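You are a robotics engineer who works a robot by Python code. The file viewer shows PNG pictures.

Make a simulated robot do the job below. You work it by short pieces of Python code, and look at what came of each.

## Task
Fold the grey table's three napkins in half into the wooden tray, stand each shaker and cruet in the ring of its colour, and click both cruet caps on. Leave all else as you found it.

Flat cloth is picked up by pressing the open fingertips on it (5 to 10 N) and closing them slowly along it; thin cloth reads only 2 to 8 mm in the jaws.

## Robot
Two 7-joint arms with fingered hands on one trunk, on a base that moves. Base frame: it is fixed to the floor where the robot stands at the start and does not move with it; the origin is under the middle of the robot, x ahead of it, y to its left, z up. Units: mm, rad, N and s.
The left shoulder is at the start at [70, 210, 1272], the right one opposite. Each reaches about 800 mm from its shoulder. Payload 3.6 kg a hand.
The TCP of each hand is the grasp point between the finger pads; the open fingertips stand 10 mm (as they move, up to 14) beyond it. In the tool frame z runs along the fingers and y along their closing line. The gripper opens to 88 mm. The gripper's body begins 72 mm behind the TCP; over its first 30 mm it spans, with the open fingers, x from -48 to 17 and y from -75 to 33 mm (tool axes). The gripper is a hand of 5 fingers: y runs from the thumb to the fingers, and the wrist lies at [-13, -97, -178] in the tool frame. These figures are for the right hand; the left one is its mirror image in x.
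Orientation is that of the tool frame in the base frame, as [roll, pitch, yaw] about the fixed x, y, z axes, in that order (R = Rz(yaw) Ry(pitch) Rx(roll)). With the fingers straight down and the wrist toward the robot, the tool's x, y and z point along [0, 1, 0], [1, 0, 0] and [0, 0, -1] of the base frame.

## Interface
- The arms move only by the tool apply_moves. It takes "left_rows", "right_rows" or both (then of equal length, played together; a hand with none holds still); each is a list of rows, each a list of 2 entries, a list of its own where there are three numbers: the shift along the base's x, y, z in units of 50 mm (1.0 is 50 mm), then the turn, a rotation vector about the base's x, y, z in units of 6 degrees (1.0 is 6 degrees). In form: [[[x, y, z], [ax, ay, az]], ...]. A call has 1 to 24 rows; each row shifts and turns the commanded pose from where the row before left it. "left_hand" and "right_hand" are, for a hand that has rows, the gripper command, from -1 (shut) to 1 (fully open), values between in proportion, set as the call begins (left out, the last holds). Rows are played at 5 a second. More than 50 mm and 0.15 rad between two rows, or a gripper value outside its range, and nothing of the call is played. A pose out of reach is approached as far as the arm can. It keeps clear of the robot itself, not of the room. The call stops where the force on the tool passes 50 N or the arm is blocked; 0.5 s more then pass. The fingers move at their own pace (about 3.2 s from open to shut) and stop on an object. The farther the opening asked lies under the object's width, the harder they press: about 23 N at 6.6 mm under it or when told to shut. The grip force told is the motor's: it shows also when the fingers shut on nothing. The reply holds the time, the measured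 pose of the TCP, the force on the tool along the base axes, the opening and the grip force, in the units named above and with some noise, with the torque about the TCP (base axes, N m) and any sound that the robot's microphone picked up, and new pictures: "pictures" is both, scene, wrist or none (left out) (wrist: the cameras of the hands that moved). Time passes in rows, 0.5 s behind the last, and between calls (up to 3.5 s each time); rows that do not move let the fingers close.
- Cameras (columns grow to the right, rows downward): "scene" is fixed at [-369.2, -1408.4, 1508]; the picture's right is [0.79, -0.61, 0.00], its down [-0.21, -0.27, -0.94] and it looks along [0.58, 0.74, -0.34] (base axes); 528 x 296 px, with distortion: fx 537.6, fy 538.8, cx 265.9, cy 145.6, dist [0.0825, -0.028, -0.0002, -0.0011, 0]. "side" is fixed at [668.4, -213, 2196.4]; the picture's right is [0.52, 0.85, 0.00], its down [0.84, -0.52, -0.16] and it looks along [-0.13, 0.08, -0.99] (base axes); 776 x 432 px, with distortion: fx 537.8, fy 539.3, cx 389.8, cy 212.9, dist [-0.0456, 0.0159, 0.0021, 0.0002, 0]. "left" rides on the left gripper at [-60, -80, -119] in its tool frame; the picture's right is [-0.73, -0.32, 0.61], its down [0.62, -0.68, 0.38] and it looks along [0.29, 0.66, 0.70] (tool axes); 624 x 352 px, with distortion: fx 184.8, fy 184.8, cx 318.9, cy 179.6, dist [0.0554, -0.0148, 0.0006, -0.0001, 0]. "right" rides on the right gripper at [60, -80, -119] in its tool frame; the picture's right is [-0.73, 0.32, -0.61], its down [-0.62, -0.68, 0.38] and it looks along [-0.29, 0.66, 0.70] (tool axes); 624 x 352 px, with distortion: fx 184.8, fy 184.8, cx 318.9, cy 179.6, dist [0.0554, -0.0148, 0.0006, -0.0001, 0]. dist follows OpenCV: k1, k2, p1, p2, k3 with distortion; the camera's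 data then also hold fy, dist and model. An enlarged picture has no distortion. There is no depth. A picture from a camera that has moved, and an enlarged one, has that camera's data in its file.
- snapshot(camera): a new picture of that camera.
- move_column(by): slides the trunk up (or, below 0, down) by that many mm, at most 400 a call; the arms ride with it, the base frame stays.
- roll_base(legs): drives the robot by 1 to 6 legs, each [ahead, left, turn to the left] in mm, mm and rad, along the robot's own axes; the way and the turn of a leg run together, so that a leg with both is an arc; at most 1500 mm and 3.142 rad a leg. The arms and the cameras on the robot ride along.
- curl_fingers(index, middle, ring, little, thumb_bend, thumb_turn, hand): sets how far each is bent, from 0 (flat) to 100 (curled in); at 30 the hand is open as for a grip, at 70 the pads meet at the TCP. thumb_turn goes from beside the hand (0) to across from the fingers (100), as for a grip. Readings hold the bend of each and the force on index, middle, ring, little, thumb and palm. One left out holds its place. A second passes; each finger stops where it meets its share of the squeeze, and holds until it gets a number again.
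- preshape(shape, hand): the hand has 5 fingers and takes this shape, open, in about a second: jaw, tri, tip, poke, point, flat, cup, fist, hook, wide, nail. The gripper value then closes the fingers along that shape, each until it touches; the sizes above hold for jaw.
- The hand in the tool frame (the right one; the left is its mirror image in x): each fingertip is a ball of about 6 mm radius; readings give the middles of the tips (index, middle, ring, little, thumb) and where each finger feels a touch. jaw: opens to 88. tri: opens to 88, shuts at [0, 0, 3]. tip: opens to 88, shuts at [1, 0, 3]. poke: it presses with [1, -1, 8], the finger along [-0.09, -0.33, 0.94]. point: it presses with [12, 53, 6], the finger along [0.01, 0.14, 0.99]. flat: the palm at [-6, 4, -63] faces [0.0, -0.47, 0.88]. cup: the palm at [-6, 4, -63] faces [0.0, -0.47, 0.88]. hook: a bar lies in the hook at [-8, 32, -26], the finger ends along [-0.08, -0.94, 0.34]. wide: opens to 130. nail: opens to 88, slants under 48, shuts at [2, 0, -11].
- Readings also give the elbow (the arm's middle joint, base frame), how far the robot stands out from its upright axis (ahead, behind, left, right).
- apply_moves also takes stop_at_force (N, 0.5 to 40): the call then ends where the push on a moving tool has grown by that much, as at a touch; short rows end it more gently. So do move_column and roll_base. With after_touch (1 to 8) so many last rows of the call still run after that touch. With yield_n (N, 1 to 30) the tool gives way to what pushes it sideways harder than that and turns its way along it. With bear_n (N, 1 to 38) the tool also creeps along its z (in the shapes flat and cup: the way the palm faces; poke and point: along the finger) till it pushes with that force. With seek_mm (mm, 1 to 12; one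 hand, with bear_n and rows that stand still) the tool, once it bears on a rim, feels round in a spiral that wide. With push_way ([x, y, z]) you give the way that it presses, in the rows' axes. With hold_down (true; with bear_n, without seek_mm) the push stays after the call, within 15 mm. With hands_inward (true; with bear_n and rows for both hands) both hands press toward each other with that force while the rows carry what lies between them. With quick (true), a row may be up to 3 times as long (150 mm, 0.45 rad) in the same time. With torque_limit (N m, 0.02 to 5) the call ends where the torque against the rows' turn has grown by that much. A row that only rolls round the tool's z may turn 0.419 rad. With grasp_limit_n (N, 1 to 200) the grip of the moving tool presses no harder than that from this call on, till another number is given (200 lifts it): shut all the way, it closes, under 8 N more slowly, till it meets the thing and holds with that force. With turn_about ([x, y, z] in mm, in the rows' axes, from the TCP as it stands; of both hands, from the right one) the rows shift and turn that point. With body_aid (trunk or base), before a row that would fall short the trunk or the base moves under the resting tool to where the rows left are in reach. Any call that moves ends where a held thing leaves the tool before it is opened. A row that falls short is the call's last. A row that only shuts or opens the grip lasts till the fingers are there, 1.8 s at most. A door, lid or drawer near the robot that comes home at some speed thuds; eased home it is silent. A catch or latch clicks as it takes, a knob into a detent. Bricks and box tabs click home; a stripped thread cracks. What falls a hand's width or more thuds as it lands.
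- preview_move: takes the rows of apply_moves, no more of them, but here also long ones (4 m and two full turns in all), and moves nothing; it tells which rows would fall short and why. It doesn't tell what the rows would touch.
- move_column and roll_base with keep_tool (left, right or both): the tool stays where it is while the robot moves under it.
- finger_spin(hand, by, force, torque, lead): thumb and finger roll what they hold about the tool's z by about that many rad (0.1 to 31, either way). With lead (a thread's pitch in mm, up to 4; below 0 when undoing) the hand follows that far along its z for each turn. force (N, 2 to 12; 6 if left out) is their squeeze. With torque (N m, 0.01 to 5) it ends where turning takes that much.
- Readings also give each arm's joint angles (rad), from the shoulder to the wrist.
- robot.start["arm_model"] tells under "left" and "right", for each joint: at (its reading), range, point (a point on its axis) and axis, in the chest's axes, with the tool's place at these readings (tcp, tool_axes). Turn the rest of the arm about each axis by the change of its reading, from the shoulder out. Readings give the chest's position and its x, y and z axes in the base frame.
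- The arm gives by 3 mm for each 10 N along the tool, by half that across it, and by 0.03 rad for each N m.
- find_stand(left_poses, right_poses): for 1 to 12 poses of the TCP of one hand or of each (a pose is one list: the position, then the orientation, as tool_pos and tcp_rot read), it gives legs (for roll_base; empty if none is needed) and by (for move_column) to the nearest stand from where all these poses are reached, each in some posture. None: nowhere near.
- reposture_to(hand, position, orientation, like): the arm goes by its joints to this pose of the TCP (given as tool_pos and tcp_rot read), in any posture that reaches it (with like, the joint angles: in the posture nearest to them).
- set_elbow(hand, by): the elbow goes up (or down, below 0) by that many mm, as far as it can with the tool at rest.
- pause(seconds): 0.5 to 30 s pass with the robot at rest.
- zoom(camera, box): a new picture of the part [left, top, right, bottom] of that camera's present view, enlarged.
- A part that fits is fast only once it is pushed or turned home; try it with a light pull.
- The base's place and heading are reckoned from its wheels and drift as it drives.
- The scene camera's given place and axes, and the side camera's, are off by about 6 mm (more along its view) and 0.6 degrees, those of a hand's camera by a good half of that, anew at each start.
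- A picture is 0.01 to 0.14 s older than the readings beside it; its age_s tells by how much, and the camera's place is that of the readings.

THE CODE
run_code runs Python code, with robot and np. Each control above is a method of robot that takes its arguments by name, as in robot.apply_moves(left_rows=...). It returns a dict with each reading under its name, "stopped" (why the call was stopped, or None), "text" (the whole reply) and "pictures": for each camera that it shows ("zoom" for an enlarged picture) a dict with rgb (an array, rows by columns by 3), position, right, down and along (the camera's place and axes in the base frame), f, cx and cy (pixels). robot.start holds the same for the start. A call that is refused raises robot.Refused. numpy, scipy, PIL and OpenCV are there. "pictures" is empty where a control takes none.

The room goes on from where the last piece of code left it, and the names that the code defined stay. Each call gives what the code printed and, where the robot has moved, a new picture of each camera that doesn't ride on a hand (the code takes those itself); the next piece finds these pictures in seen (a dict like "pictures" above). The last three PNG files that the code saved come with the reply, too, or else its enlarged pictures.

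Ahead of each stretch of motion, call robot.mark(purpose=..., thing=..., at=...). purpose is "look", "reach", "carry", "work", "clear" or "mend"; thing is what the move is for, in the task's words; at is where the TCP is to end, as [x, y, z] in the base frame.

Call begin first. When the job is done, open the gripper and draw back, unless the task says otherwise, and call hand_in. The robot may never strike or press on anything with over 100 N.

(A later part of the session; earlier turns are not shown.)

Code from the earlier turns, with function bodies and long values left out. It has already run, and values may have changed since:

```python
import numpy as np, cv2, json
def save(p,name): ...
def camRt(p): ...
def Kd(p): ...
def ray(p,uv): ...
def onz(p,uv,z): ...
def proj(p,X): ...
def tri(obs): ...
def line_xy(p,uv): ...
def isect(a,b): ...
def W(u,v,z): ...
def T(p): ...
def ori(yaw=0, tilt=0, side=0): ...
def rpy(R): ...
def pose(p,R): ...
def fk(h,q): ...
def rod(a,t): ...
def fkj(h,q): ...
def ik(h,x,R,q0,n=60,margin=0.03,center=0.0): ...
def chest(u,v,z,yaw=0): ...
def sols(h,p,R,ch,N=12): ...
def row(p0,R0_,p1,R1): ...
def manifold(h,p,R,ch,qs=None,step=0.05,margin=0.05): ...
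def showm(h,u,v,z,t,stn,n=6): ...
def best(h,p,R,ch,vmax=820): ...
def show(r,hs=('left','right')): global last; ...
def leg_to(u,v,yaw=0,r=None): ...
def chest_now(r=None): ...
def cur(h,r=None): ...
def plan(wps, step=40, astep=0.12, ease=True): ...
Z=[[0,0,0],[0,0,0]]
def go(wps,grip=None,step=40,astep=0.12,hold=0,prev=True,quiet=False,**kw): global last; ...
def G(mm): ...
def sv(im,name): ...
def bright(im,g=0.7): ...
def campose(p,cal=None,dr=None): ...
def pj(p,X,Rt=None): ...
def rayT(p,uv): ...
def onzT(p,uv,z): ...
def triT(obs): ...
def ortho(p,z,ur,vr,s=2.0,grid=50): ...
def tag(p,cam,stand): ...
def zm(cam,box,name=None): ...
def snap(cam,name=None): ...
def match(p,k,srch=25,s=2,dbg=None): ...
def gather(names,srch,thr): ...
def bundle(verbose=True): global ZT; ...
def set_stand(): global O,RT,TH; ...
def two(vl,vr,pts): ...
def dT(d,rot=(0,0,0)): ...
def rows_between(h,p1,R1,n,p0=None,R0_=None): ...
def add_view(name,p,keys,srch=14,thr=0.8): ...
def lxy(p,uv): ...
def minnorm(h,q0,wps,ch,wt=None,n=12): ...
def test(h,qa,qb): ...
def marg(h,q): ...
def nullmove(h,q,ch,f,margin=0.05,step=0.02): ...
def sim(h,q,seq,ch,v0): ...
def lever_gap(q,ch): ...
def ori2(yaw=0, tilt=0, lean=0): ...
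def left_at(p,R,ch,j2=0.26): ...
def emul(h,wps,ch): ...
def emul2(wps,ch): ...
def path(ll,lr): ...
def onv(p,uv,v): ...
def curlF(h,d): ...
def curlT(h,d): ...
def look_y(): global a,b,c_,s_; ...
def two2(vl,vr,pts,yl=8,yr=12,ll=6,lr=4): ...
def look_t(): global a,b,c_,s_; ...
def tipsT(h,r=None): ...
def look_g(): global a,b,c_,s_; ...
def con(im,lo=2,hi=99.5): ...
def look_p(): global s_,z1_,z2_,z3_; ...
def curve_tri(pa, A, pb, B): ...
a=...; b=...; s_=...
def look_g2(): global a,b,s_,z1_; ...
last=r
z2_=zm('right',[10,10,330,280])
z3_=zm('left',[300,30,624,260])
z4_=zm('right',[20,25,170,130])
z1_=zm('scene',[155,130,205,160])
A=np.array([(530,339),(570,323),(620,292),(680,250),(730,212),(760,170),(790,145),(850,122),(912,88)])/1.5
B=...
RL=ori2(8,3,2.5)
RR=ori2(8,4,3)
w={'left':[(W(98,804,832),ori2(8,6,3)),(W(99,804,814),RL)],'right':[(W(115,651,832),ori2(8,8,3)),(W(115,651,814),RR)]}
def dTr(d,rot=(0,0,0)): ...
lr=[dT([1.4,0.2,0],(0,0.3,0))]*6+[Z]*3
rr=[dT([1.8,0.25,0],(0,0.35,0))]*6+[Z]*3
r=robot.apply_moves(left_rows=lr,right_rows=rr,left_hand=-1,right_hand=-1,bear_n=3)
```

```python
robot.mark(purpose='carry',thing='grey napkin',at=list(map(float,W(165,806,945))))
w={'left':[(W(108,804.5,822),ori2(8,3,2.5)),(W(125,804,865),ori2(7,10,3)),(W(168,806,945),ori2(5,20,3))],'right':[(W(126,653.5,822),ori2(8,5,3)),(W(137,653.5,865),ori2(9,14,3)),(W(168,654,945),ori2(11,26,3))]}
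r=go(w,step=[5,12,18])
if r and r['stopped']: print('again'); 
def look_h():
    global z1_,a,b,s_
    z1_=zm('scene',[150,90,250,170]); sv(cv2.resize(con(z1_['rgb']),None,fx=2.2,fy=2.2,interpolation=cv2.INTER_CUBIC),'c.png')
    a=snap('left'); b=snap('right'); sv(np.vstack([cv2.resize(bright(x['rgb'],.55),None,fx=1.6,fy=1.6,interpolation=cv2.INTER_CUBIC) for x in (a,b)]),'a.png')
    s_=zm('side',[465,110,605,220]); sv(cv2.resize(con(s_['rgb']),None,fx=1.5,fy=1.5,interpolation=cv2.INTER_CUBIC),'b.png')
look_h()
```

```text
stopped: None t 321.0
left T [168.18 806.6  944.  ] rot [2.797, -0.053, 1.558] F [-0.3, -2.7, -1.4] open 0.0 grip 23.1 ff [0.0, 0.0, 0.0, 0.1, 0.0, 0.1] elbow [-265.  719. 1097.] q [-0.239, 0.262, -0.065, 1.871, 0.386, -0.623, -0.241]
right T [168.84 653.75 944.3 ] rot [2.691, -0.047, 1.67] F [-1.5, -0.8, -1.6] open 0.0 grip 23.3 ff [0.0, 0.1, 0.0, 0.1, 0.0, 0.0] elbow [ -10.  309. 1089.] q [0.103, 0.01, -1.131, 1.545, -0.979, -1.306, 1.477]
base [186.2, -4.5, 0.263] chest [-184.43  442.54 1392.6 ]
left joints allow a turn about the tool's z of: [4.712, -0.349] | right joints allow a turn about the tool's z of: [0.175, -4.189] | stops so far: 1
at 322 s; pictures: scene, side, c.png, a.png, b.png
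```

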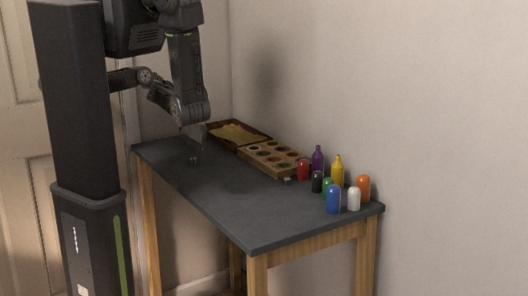

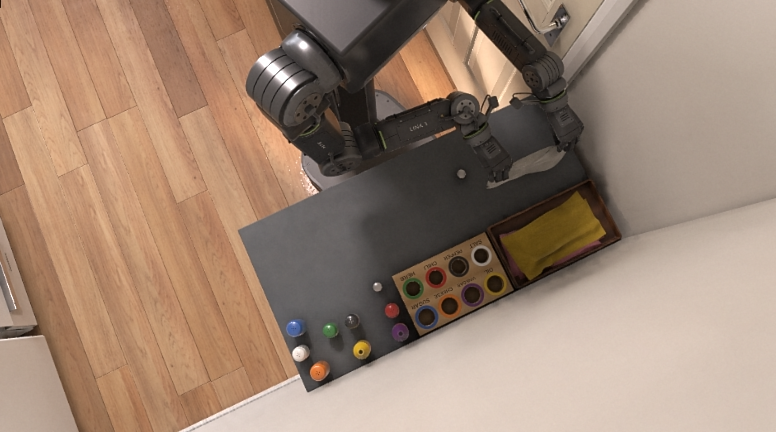

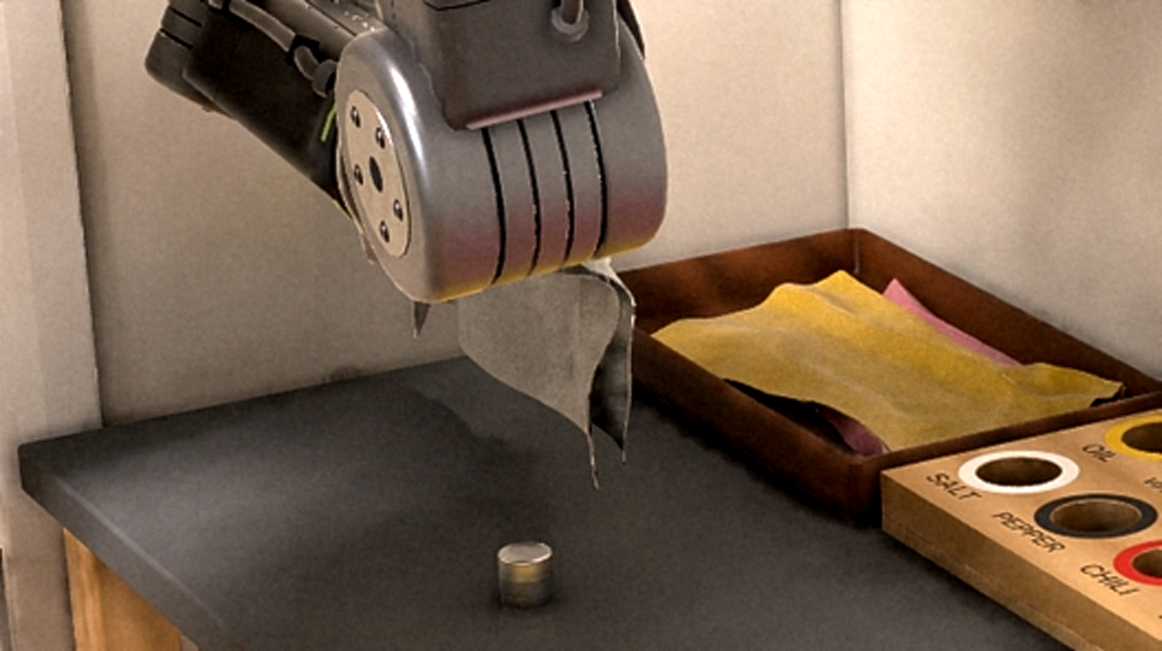

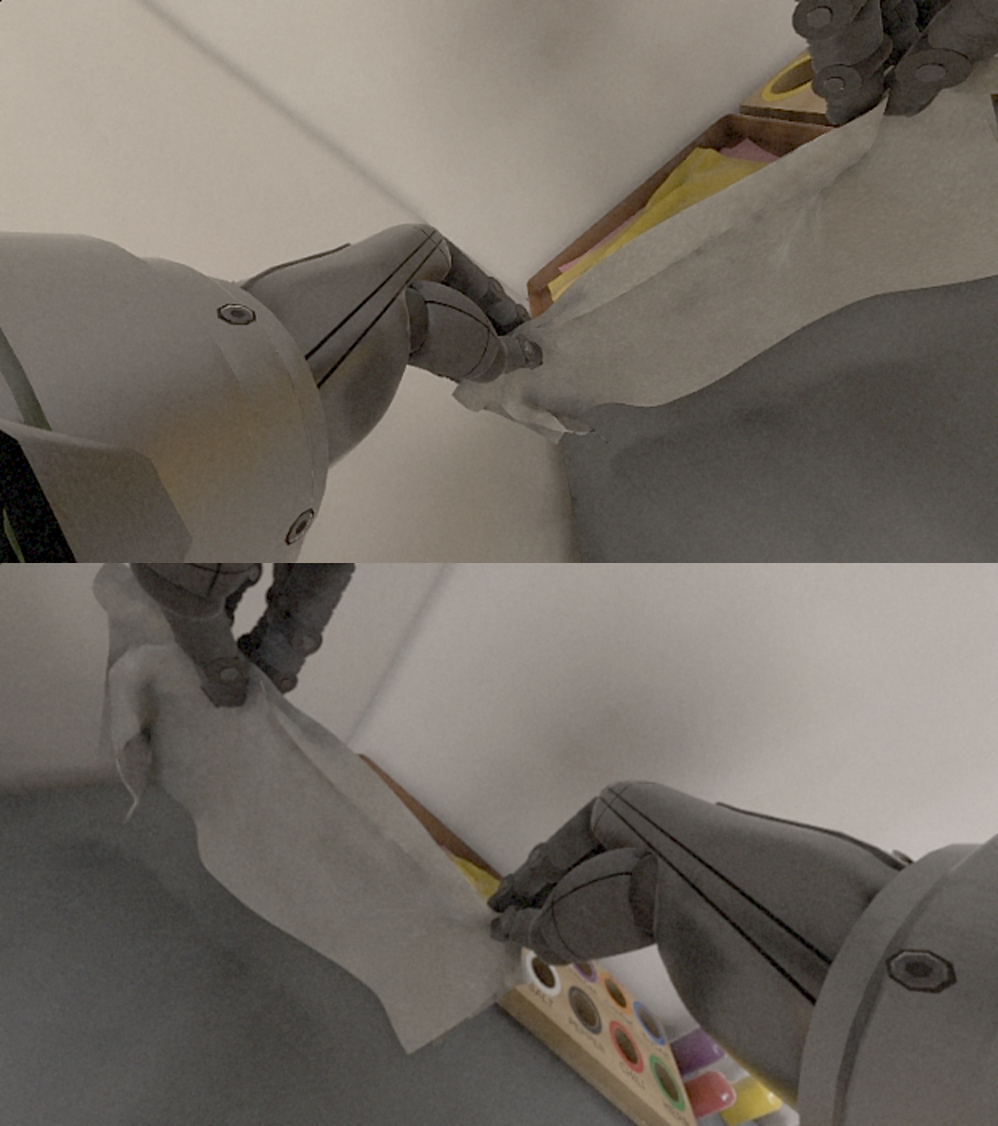

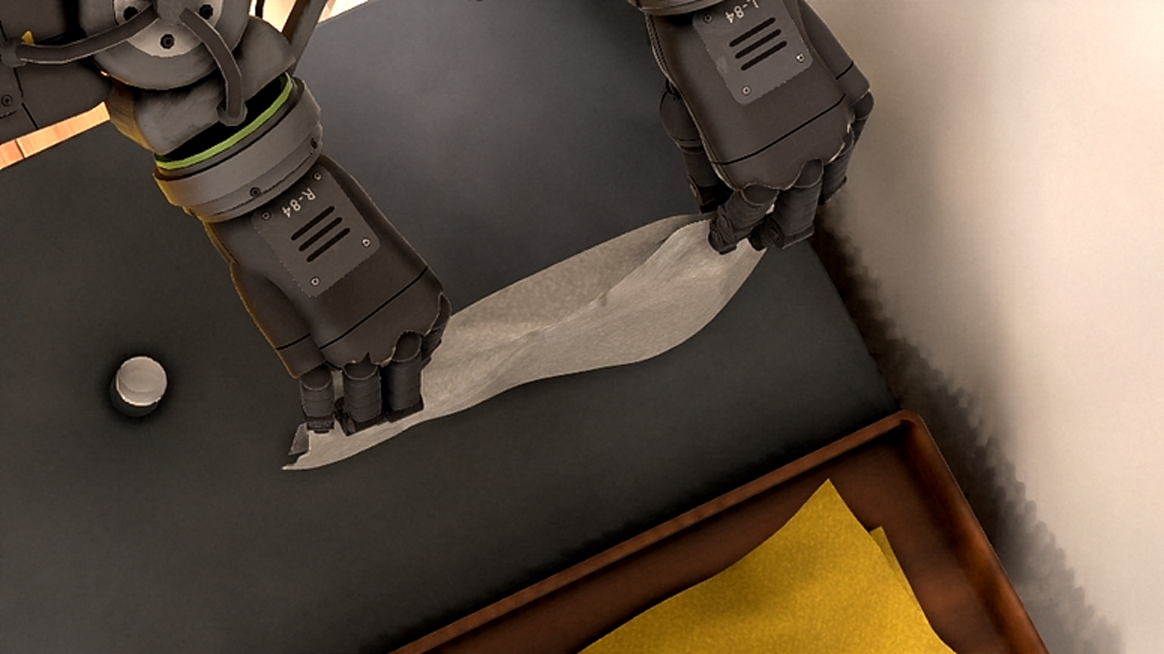

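```python
show(last)
print('NR',triT([(z1_,(597/2.2,488/2.2)),(b,(409/1.6,(1053-563)/1.6))]))
print('FR',triT([(z1_,(624/2.2,463/2.2)),(s_,(282/1.5,468/1.5))]))
print('NL',triT([(a,(607/1.6,442/1.6)),(b,(124/1.6,(822-563)/1.6))]), triT([(z1_,(416/2.2,337/2.2)),(b,(124/1.6,(822-563)/1.6))]))
z3_=zm('left',[265,195,425,305]); z2_=zm('right',[20,0,220,200])
sv(np.vstack([cv2.resize(con(z_['rgb']),None,fx=1.7,fy=1.7,interpolation=cv2.INTER_CUBIC) for z_ in (z3_,z2_)]),'a.png')
```

```text
stopped: None t 321.0
left T [168.18 806.6  944.  ] rot [2.797, -0.053, 1.558] F [-0.3, -2.7, -1.4] open 0.0 grip 23.1 ff [0.0, 0.0, 0.0, 0.1, 0.0, 0.1] elbow [-265.  719. 1097.] q [-0.239, 0.262, -0.065, 1.871, 0.386, -0.623, -0.241]
right T [168.84 653.75 944.3 ] rot [2.691, -0.047, 1.67] F [-1.5, -0.8, -1.6] open 0.0 grip 23.3 ff [0.0, 0.1, 0.0, 0.1, 0.0, 0.0] elbow [ -10.  309. 1089.] q [0.103, 0.01, -1.131, 1.545, -0.979, -1.306, 1.477]
base [186.2, -4.5, 0.263] chest [-184.43  442.54 1392.6 ]
left joints allow a turn about the tool's z of: [4.712, -0.349] | right joints allow a turn about the tool's z of: [0.175, -4.189] | stops so far: 1
NR (array([164.74, 630.59, 825.69]), array([1.97, 1.97]))
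FR (array([171.31, 620.5 , 837.89]), array([0.56, 0.56]))
NL (array([161.08, 827.52, 839.91]), array([0.32, 0.32])) (array([163.24, 829.94, 837.08]), array([0.55, 0.55]))
at 322 s; pictures: a.png
```

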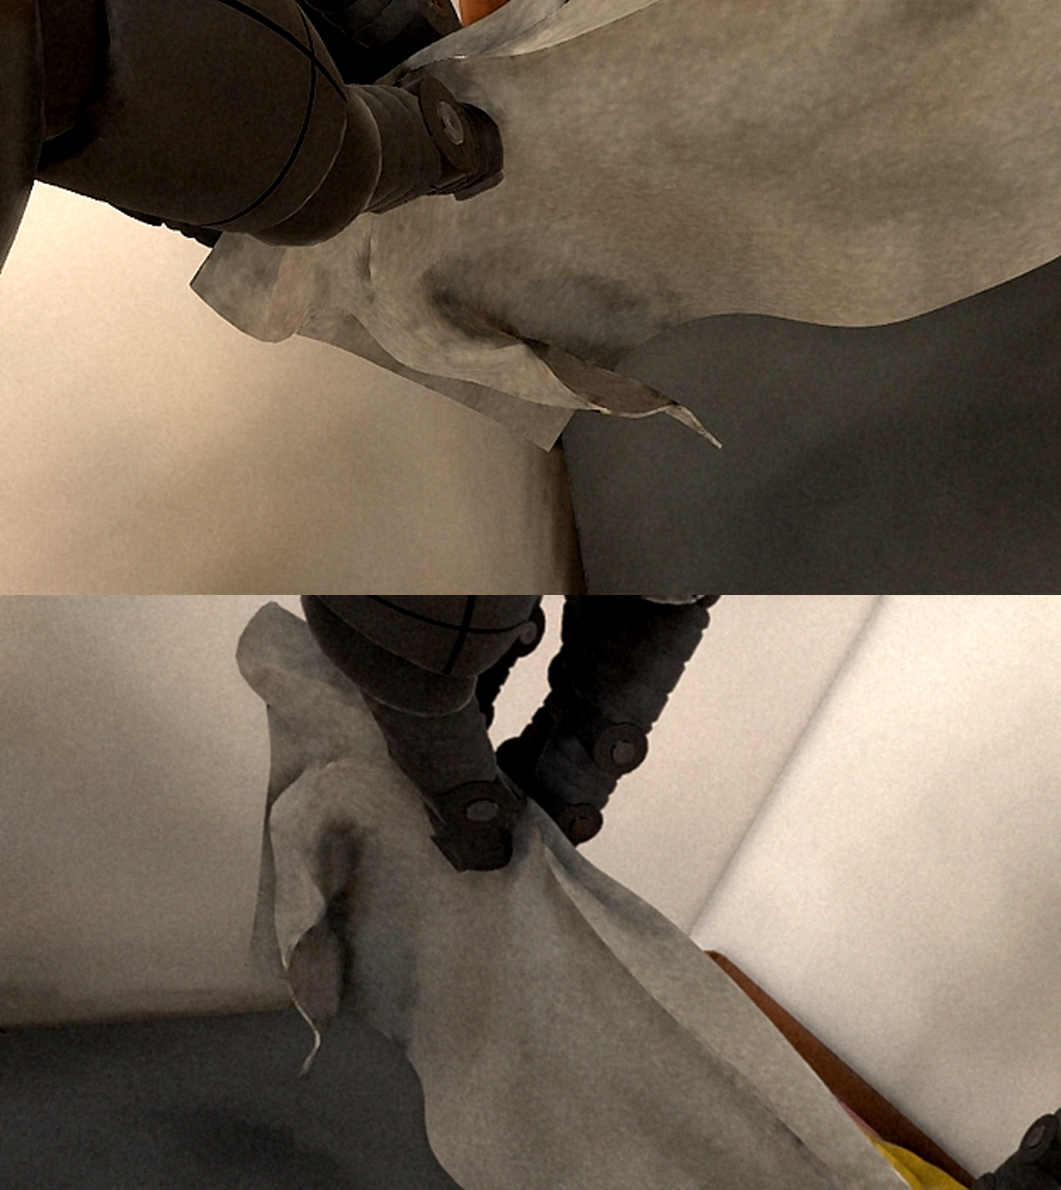

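```python
ch=chest_now()
def wpG(pts): return {'left':[(W(u,799,z),ori2(6,t,4)) for u,z,t in pts],'right':[(W(u,647,z),ori2(12,t+2,3)) for u,z,t in pts]}
w1=wpG([(225,928,21),(300,922,22)])
print(emul2(w1,ch),[(round(lever_gap(q,ch))) for q,e,err in minnorm('left',last['left_joint angles'],w1['left'],ch)])
for dz in (-30,-45,-60):
    c2=(ch[0]+np.array([0,0,dz]),ch[1])
    w2=wpG([(300,922+dz,22),(350,878,22),(378,858,22),(394,838,22)])
    print(dz,emul2(w2,c2),[(round(lever_gap(q,c2)),float(q[3].round(2))) for q,e,err in minnorm('left',last['left_joint angles'],w2['left'],c2)])
```

```text
ok [120, 138]
-30 ok [(132, 1.38), (149, 1.08), (164, 0.76), (206, 0.21)]
-45 ok [(132, 1.38), (147, 1.15), (158, 0.87), (175, 0.54)]
-60 ok [(133, 1.38), (145, 1.21), (154, 0.96), (165, 0.69)]
at 322 s; pictures: scene, side
```

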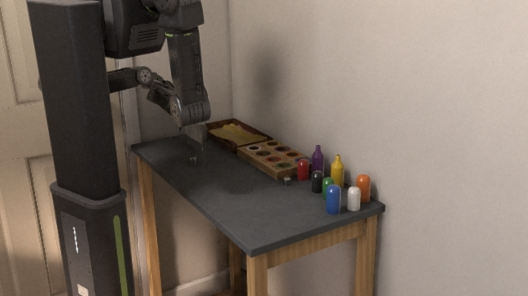

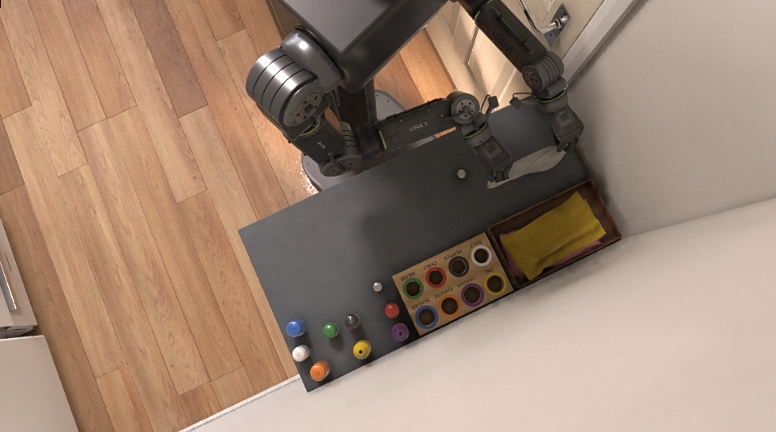

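```python
robot.mark(purpose='carry',thing='grey napkin',at=list(map(float,W(374,799,862))))
r=go(wpG([(215,925,21),(255,908,22),(295,900,22)]),step=16,quiet=True)
if r and not r['stopped']:
    r=robot.move_column(by=-60,keep_tool='both'); last=r
    r=go(wpG([(340,882,22),(374,862,22)]),step=13)
look_t()
```

```text
stopped: None t 328.1
left T [374.3  799.35 861.7 ] rot [2.755, -0.068, 1.588] F [-0.7, -2.0, -1.5] open 0.0 grip 23.2 ff [0.0, 0.0, 0.0, 0.1, 0.0, 0.0] elbow [ -65.  742. 1067.] q [0.438, 0.119, -0.389, 1.028, 0.117, -0.374, 0.091]
right T [374.1  646.91 861.4 ] rot [2.721, -0.046, 1.686] F [-1.6, -0.6, -1.5] open 0.0 grip 23.4 ff [0.0, 0.1, 0.0, 0.1, 0.0, 0.0] elbow [  91.  340. 1064.] q [0.447, 0.024, -0.881, 1.098, -0.707, -0.88, 1.438]
base [186.2, -4.5, 0.263] chest [-182.22  442.59 1332.9 ]
left joints allow a turn about the tool's z of: [0.349, -0.349] | right joints allow a turn about the tool's z of: [0.524, -2.269] | stops so far: 1
at 328 s; pictures: scene, side, c.png, b.png, a.png
```

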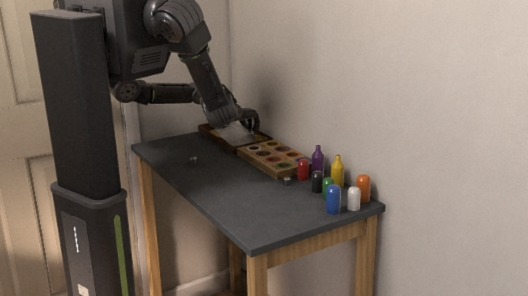

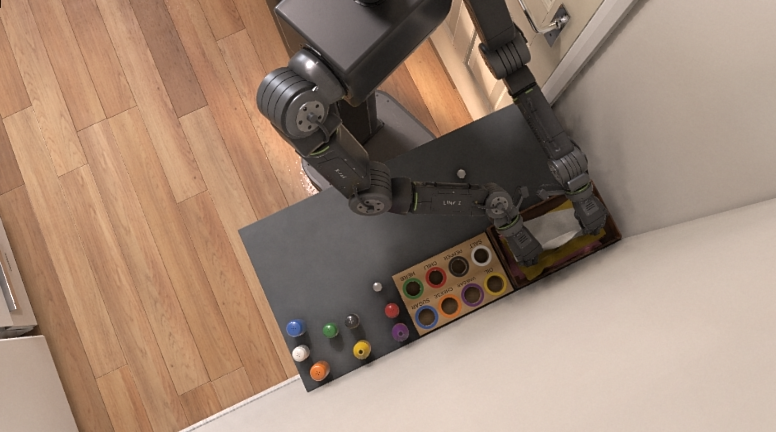

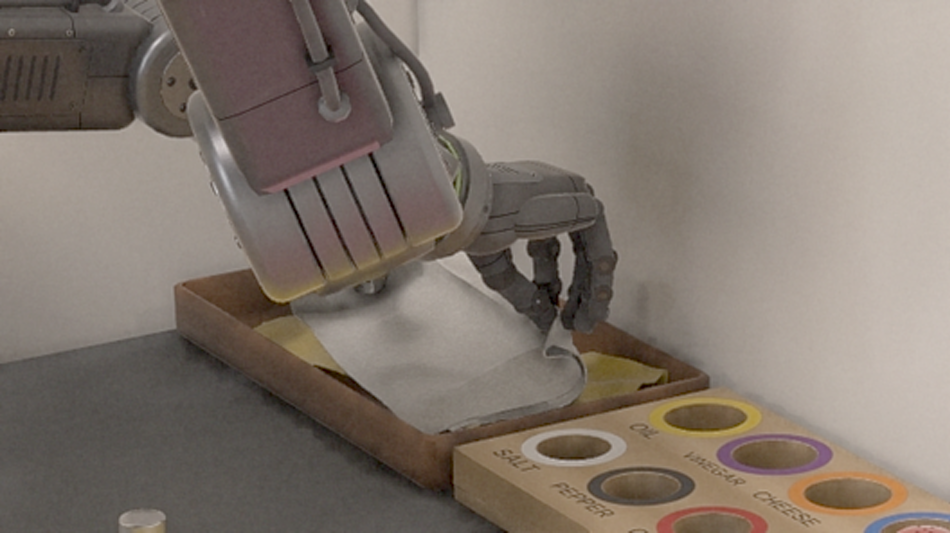

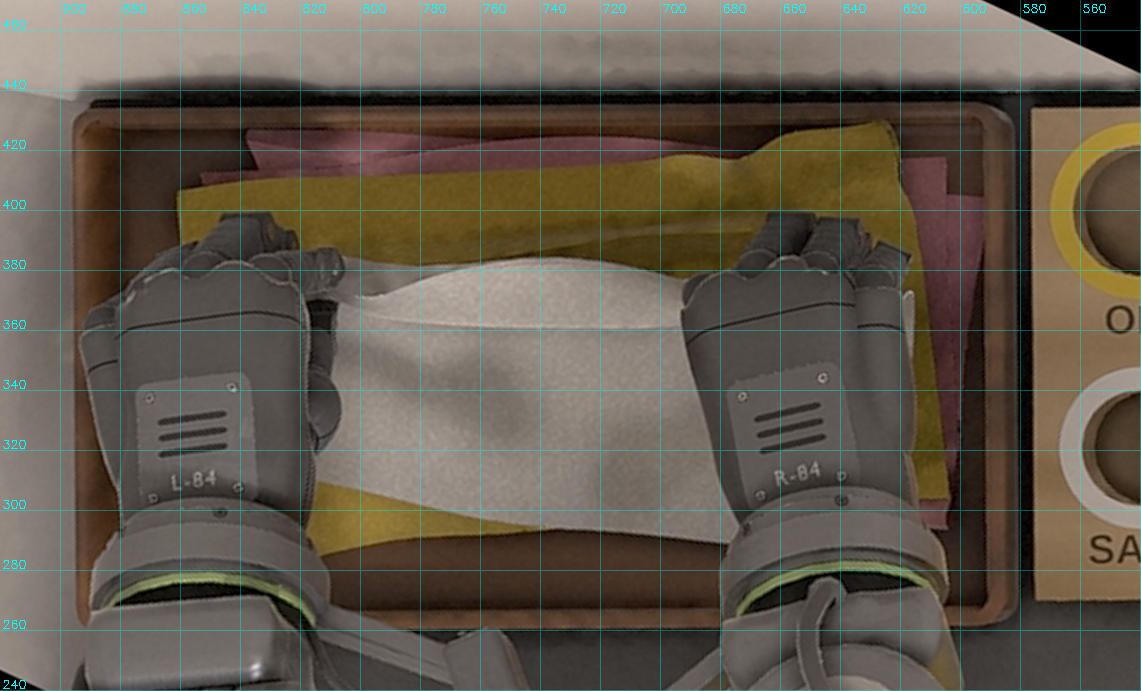

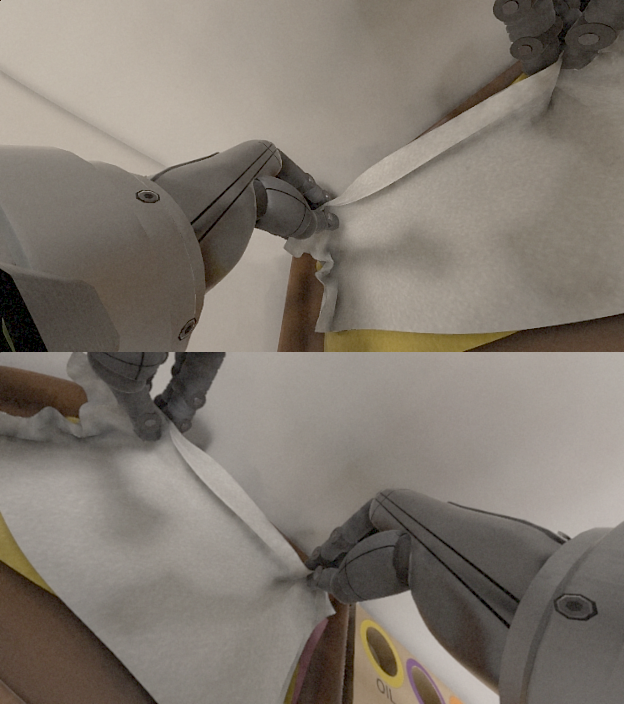

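```python
robot.mark(purpose='carry',thing='grey napkin',at=list(map(float,W(386,799,834))))
w={'left':[(W(385,799,846),ori2(6,18,4)),(W(388,799,833),ori2(6,12,4))],'right':[(W(387,647,848),ori2(11,20,3)),(W(392,647,836),ori2(10,14,3))]}
r=go(w,step=7,stop_at_force=6)
if r and not r['stopped']:
    robot.mark(purpose='clear',thing='grey napkin',at=list(map(float,W(370,799,885))))
    r=robot.apply_moves(left_rows=[Z,Z,Z],right_rows=[Z,Z,Z],left_hand=G(24),right_hand=G(24)); last=r
    r=go({'left':[(W(390,799,856),ori2(6,14,4)),(W(365,797,890),ori2(6,16,4))],'right':[(W(393,647,858),ori2(10,16,3)),(W(365,645,892),ori2(10,18,3))]},step=12)
look_t()
```

```text
stopped: None t 330.1
left T [388.39 799.38 832.8 ] rot [2.932, -0.067, 1.571] F [-0.2, -1.8, -0.9] open 0.0 grip 23.0 ff [0.0, 0.0, 0.0, 0.1, 0.0, 0.0] elbow [ -12.  742. 1100.] q [0.63, 0.063, -0.468, 0.7, 0.234, -0.417, 0.035]
right T [391.85 646.66 835.6 ] rot [2.899, -0.052, 1.643] F [-0.5, -0.3, -0.4] open 0.0 grip 23.0 ff [0.1, 0.1, 0.0, 0.0, 0.0, 0.0] elbow [ 116.  365. 1086.] q [0.578, -0.016, -0.902, 0.887, -0.44, -0.845, 1.367]
base [186.2, -4.5, 0.263] chest [-181.92  442.63 1332.9 ]
left joints allow a turn about the tool's z of: [0.0, -0.873] | right joints allow a turn about the tool's z of: [0.524, -0.873] | stops so far: 1
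stopped: None t 333.8
left T [364.62 796.01 890.  ] rot [2.864, -0.065, 1.583] F [0.1, -1.5, -0.8] open 25.3 grip 0.2 ff [0.0, 0.0, 0.1, 0.0, 0.0, 0.0] elbow [ -70.  758. 1070.] q [0.447, 0.176, -0.443, 1.199, 0.152, -0.634, 0.145]
right T [365.14 645.16 892.8 ] rot [2.825, -0.05, 1.646] F [-0.3, -0.6, -0.9] open 26.0 grip 0.1 ff [0.0, 0.0, 0.0, 0.1, 0.1, 0.0] elbow [ 104.  331. 1069.] q [0.482, 0.068, -0.902, 1.271, -0.473, -1.063, 1.288]
base [186.2, -4.5, 0.263] chest [-182.21  442.49 1332.8 ]
left joints allow a turn about the tool's z of: [1.222, -0.524] | right joints allow a turn about the tool's z of: [0.524, -1.222] | stops so far: 1
at 334 s; pictures: scene, side, c.png, b.png, a.png
```

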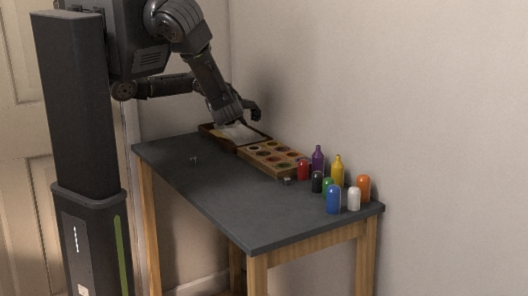

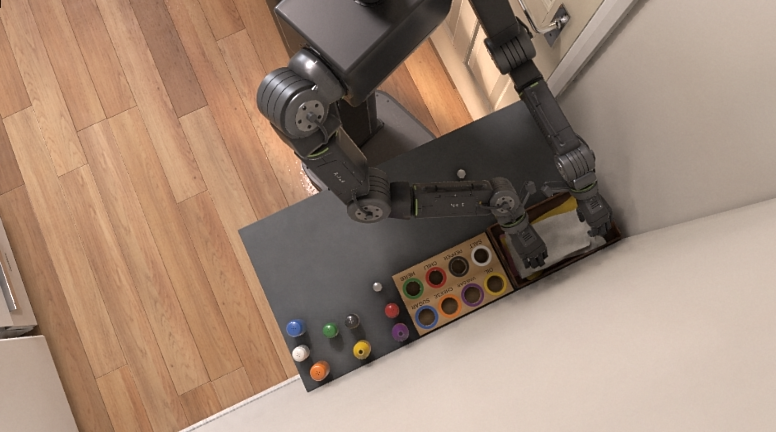

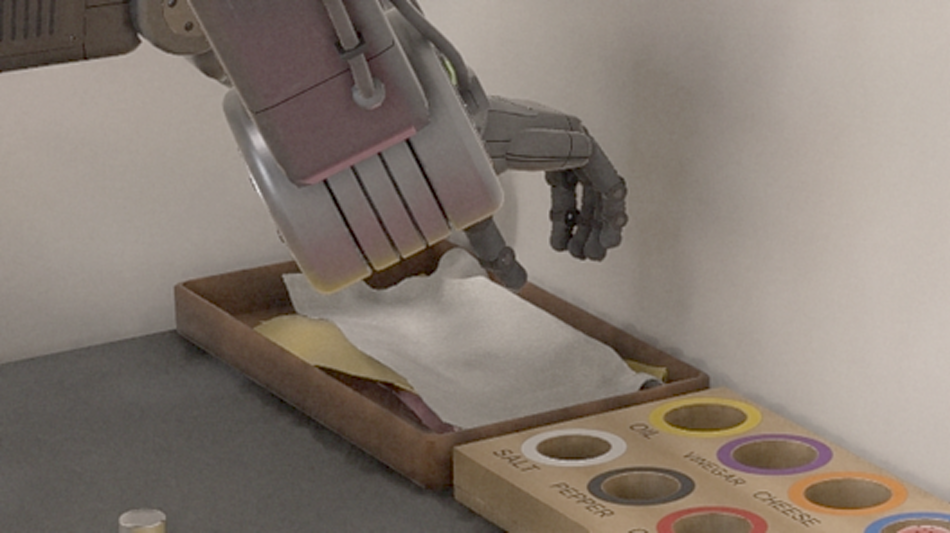

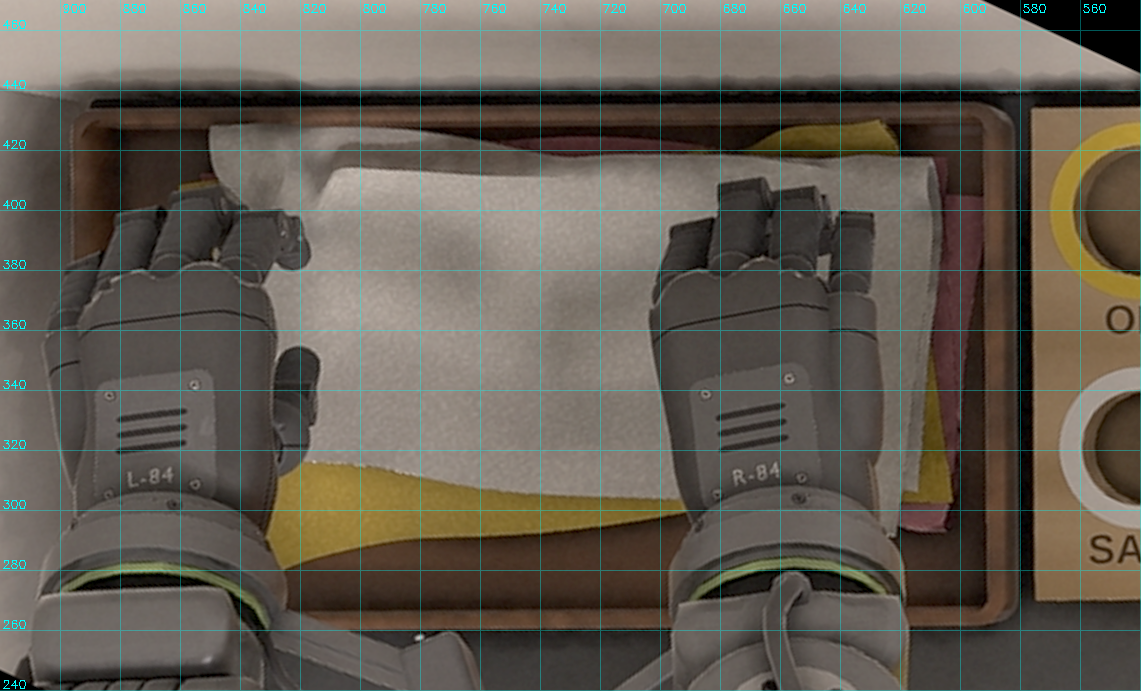

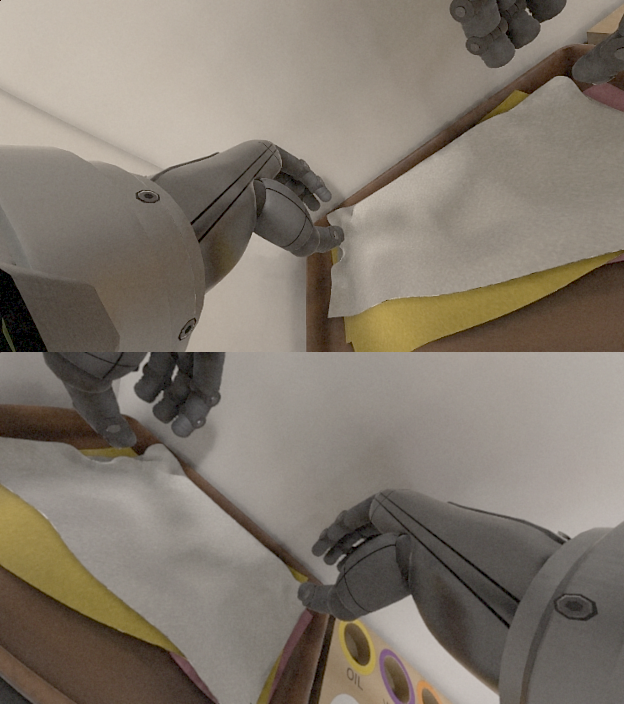

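```python
z3_=zm('left',[300,190,460,352]); z2_=zm('right',[0,60,240,240])
sv(np.vstack([cv2.resize(con(z_['rgb']),None,fx=1.7,fy=1.7,interpolation=cv2.INTER_CUBIC) for z_ in (z3_,z2_)]),'a.png')
z1_=zm('scene',[205,112,265,146]); sv(cv2.resize(con(z1_['rgb']),None,fx=2.2,fy=2.2,interpolation=cv2.INTER_CUBIC),'c.png')
```

```text
at 334 s; pictures: a.png, c.png
```

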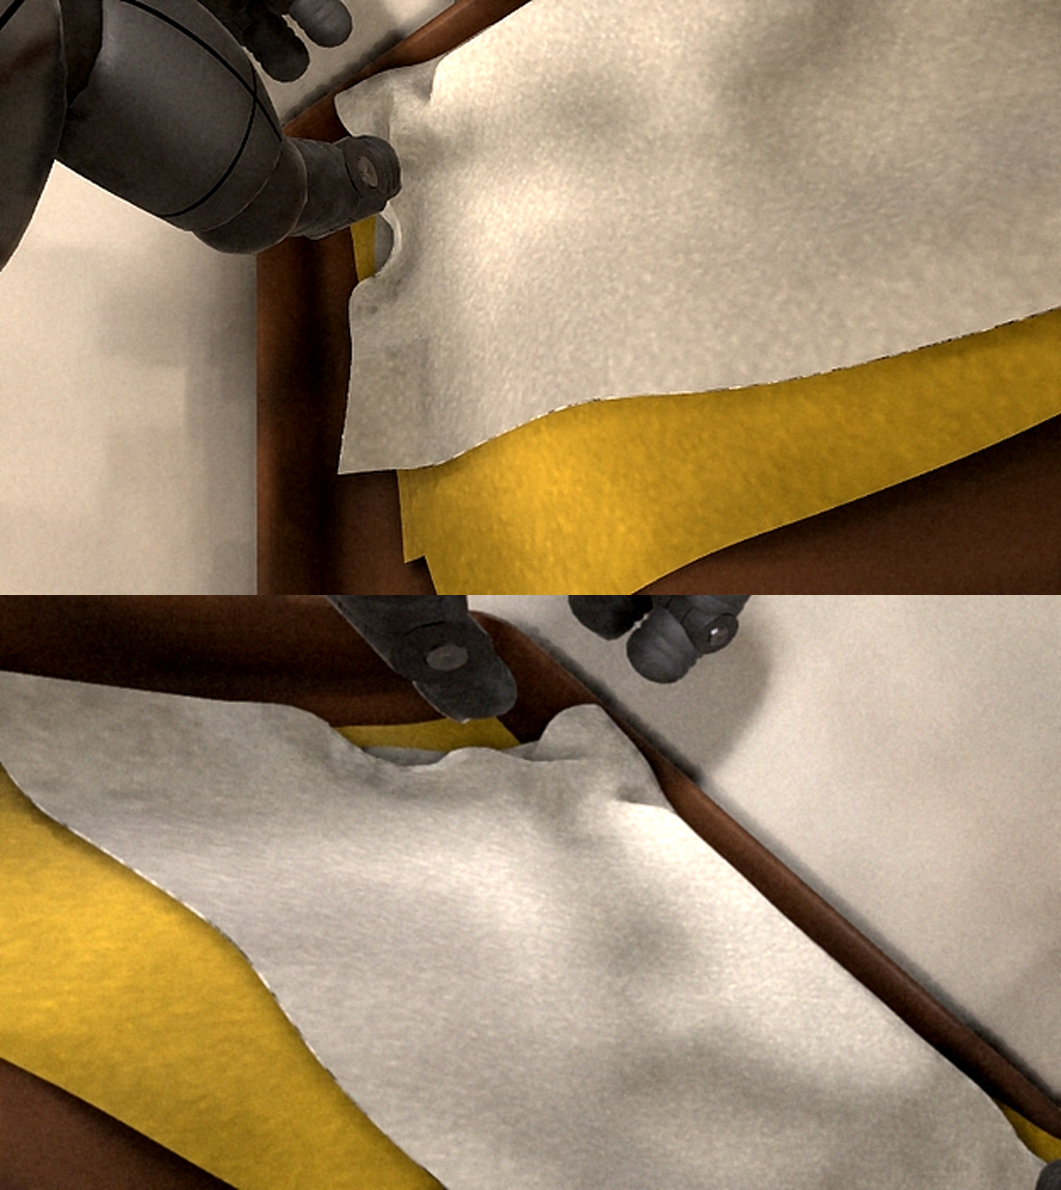

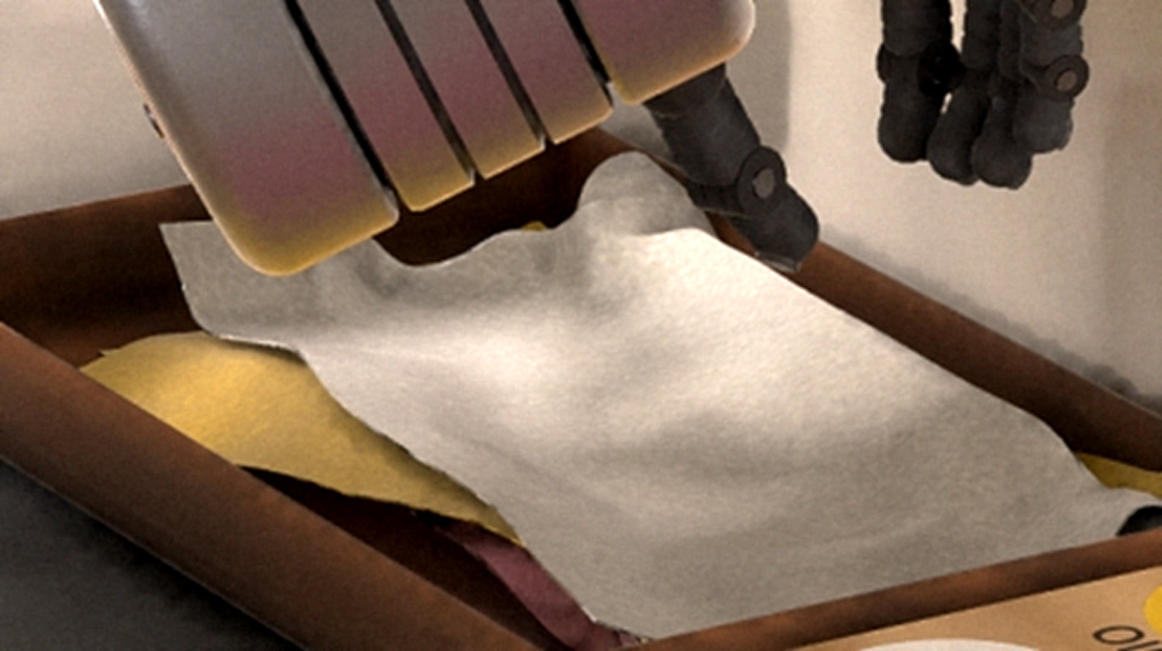

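```python
print('corner',triT([(z1_,(160/2.2,224/2.2)),(z3_,(338/1.7,474/1.7))]))
print('root',triT([(z1_,(205/2.2,333/2.2)),(z3_,(440/1.7,463/1.7))]))
print('edge kink',triT([(z2_,(290/1.7,(706-595)/1.7)),(z3_,(355/1.7,285/1.7))]))
print('fold end',triT([(z1_,(635/2.2,153/2.2)),(z3_,(335/1.7,95/1.7)),(z2_,(595/1.7,(704-595)/1.7))]))
print('fold kink',triT([(z1_,(700/2.2,229/2.2)),(z3_,(437/1.7,60/1.7)),(z2_,(672/1.7,(808-595)/1.7))]))
print('bottom edge',onzT(z3_,(376/1.7,245/1.7),822),onzT(z2_,(400/1.7,(748-595)/1.7),822))
ch=chest_now()
w={'left':[(W(372,832,865),ori2(6,4,4)),(W(372,840,824),ori2(6,2,4))]}
print(emul2(w,ch),[(q.round(2),e.round(),round(lever_gap(q,ch))) for q,e,err in minnorm('left',last['left_joint angles'],w['left'],ch)])
```

```text
corner (array([314.97, 851.48, 835.4 ]), array([0.55, 0.55]))
root (array([316.79, 836.12, 815.23]), array([0.57, 0.57]))
edge kink (array([350.38, 835.28, 840.79]), array([1.54, 1.54]))
fold end (array([423.12, 840.44, 835.1 ]), array([0.34, 0.62, 0.52]))
fold kink (array([416.22, 800.42, 829.64]), array([0.25, 0.51, 0.26]))
bottom edge [372.75 841.48 822.  ] [372.94 840.4  822.  ]
ok [(array([ 0.67,  0.16, -0.49,  0.84,  0.35, -0.7 , -0.01]), array([ -16.,  773., 1108.]), 141), (array([ 0.8 ,  0.07, -0.5 ,  0.41,  0.48, -0.49, -0.19]), array([  22.,  758., 1137.]), 187)]
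at 334 s; pictures: scene, side
```

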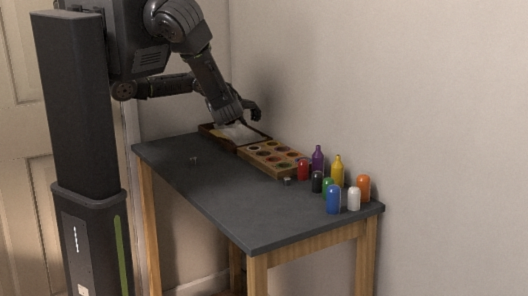

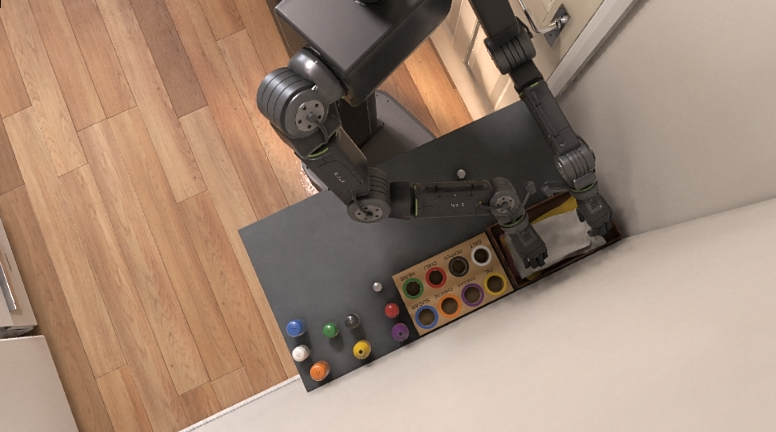

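```python
robot.mark(purpose='work',thing='grey napkin',at=list(map(float,W(340,834,826))))
Rp=ori2(6,3,2)
r=go({'left':[(W(345,792,860),ori2(6,9,3)),(W(340,795,834),Rp),(W(340,815,831),Rp),(W(340,833,830),Rp)]},grip=G(14),step=[14,10,7,7],stop_at_force=5,quiet=True)
if r and not r['stopped']:
    r=go({'left':[(W(340,833.5,820),Rp)]},step=2.5,stop_at_force=3); print(tipsT('left'))
robot.mark(purpose='clear',thing='grey napkin',at=list(map(float,W(315,800,895))))
p0=T(last['left_tool_pos'])
r=go({'left':[(W(p0[0],p0[1],850),Rp),(W(318,800,895),ori2(8,12,4))]},step=[12,20])
look_t()
```

```text
stopped: None t 340.2
left T [340.58 833.89 820.7 ] rot [3.084, -0.035, 1.561] F [-0.4, -0.6, 0.5] open 15.2 grip 0.0 ff [0.0, 0.0, 0.0, 0.1, 0.0, 0.0] elbow [ -39.  772. 1094.] q [0.583, 0.188, -0.485, 0.827, 0.433, -0.611, -0.075]
base [186.2, -4.5, 0.263] chest [-182.33  442.68 1332.8 ]
left joints allow a turn about the tool's z of: [0.349, -1.047] | stops so far: 1
[[354.71 830.25 818.2 ]
 [353.1  844.13 819.08]
 [351.99 857.89 822.19]
 [351.43 869.83 832.98]
 [327.11 832.47 817.61]]
stopped: None t 342.2
left T [317.11 800.25 894.5 ] rot [2.937, -0.072, 1.605] F [0.0, -1.9, -0.9] open 15.4 grip 0.0 ff [0.2, 0.0, 0.1, 0.0, 0.0, 0.1] elbow [-107.  767. 1058.] q [0.335, 0.251, -0.426, 1.426, 0.143, -0.806, 0.19]
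base [186.2, -4.5, 0.263] chest [-182.62  442.55 1332.8 ]
left joints allow a turn about the tool's z of: [1.745, -0.698] | stops so far: 1
at 342 s; pictures: scene, side, c.png, b.png, a.png
```

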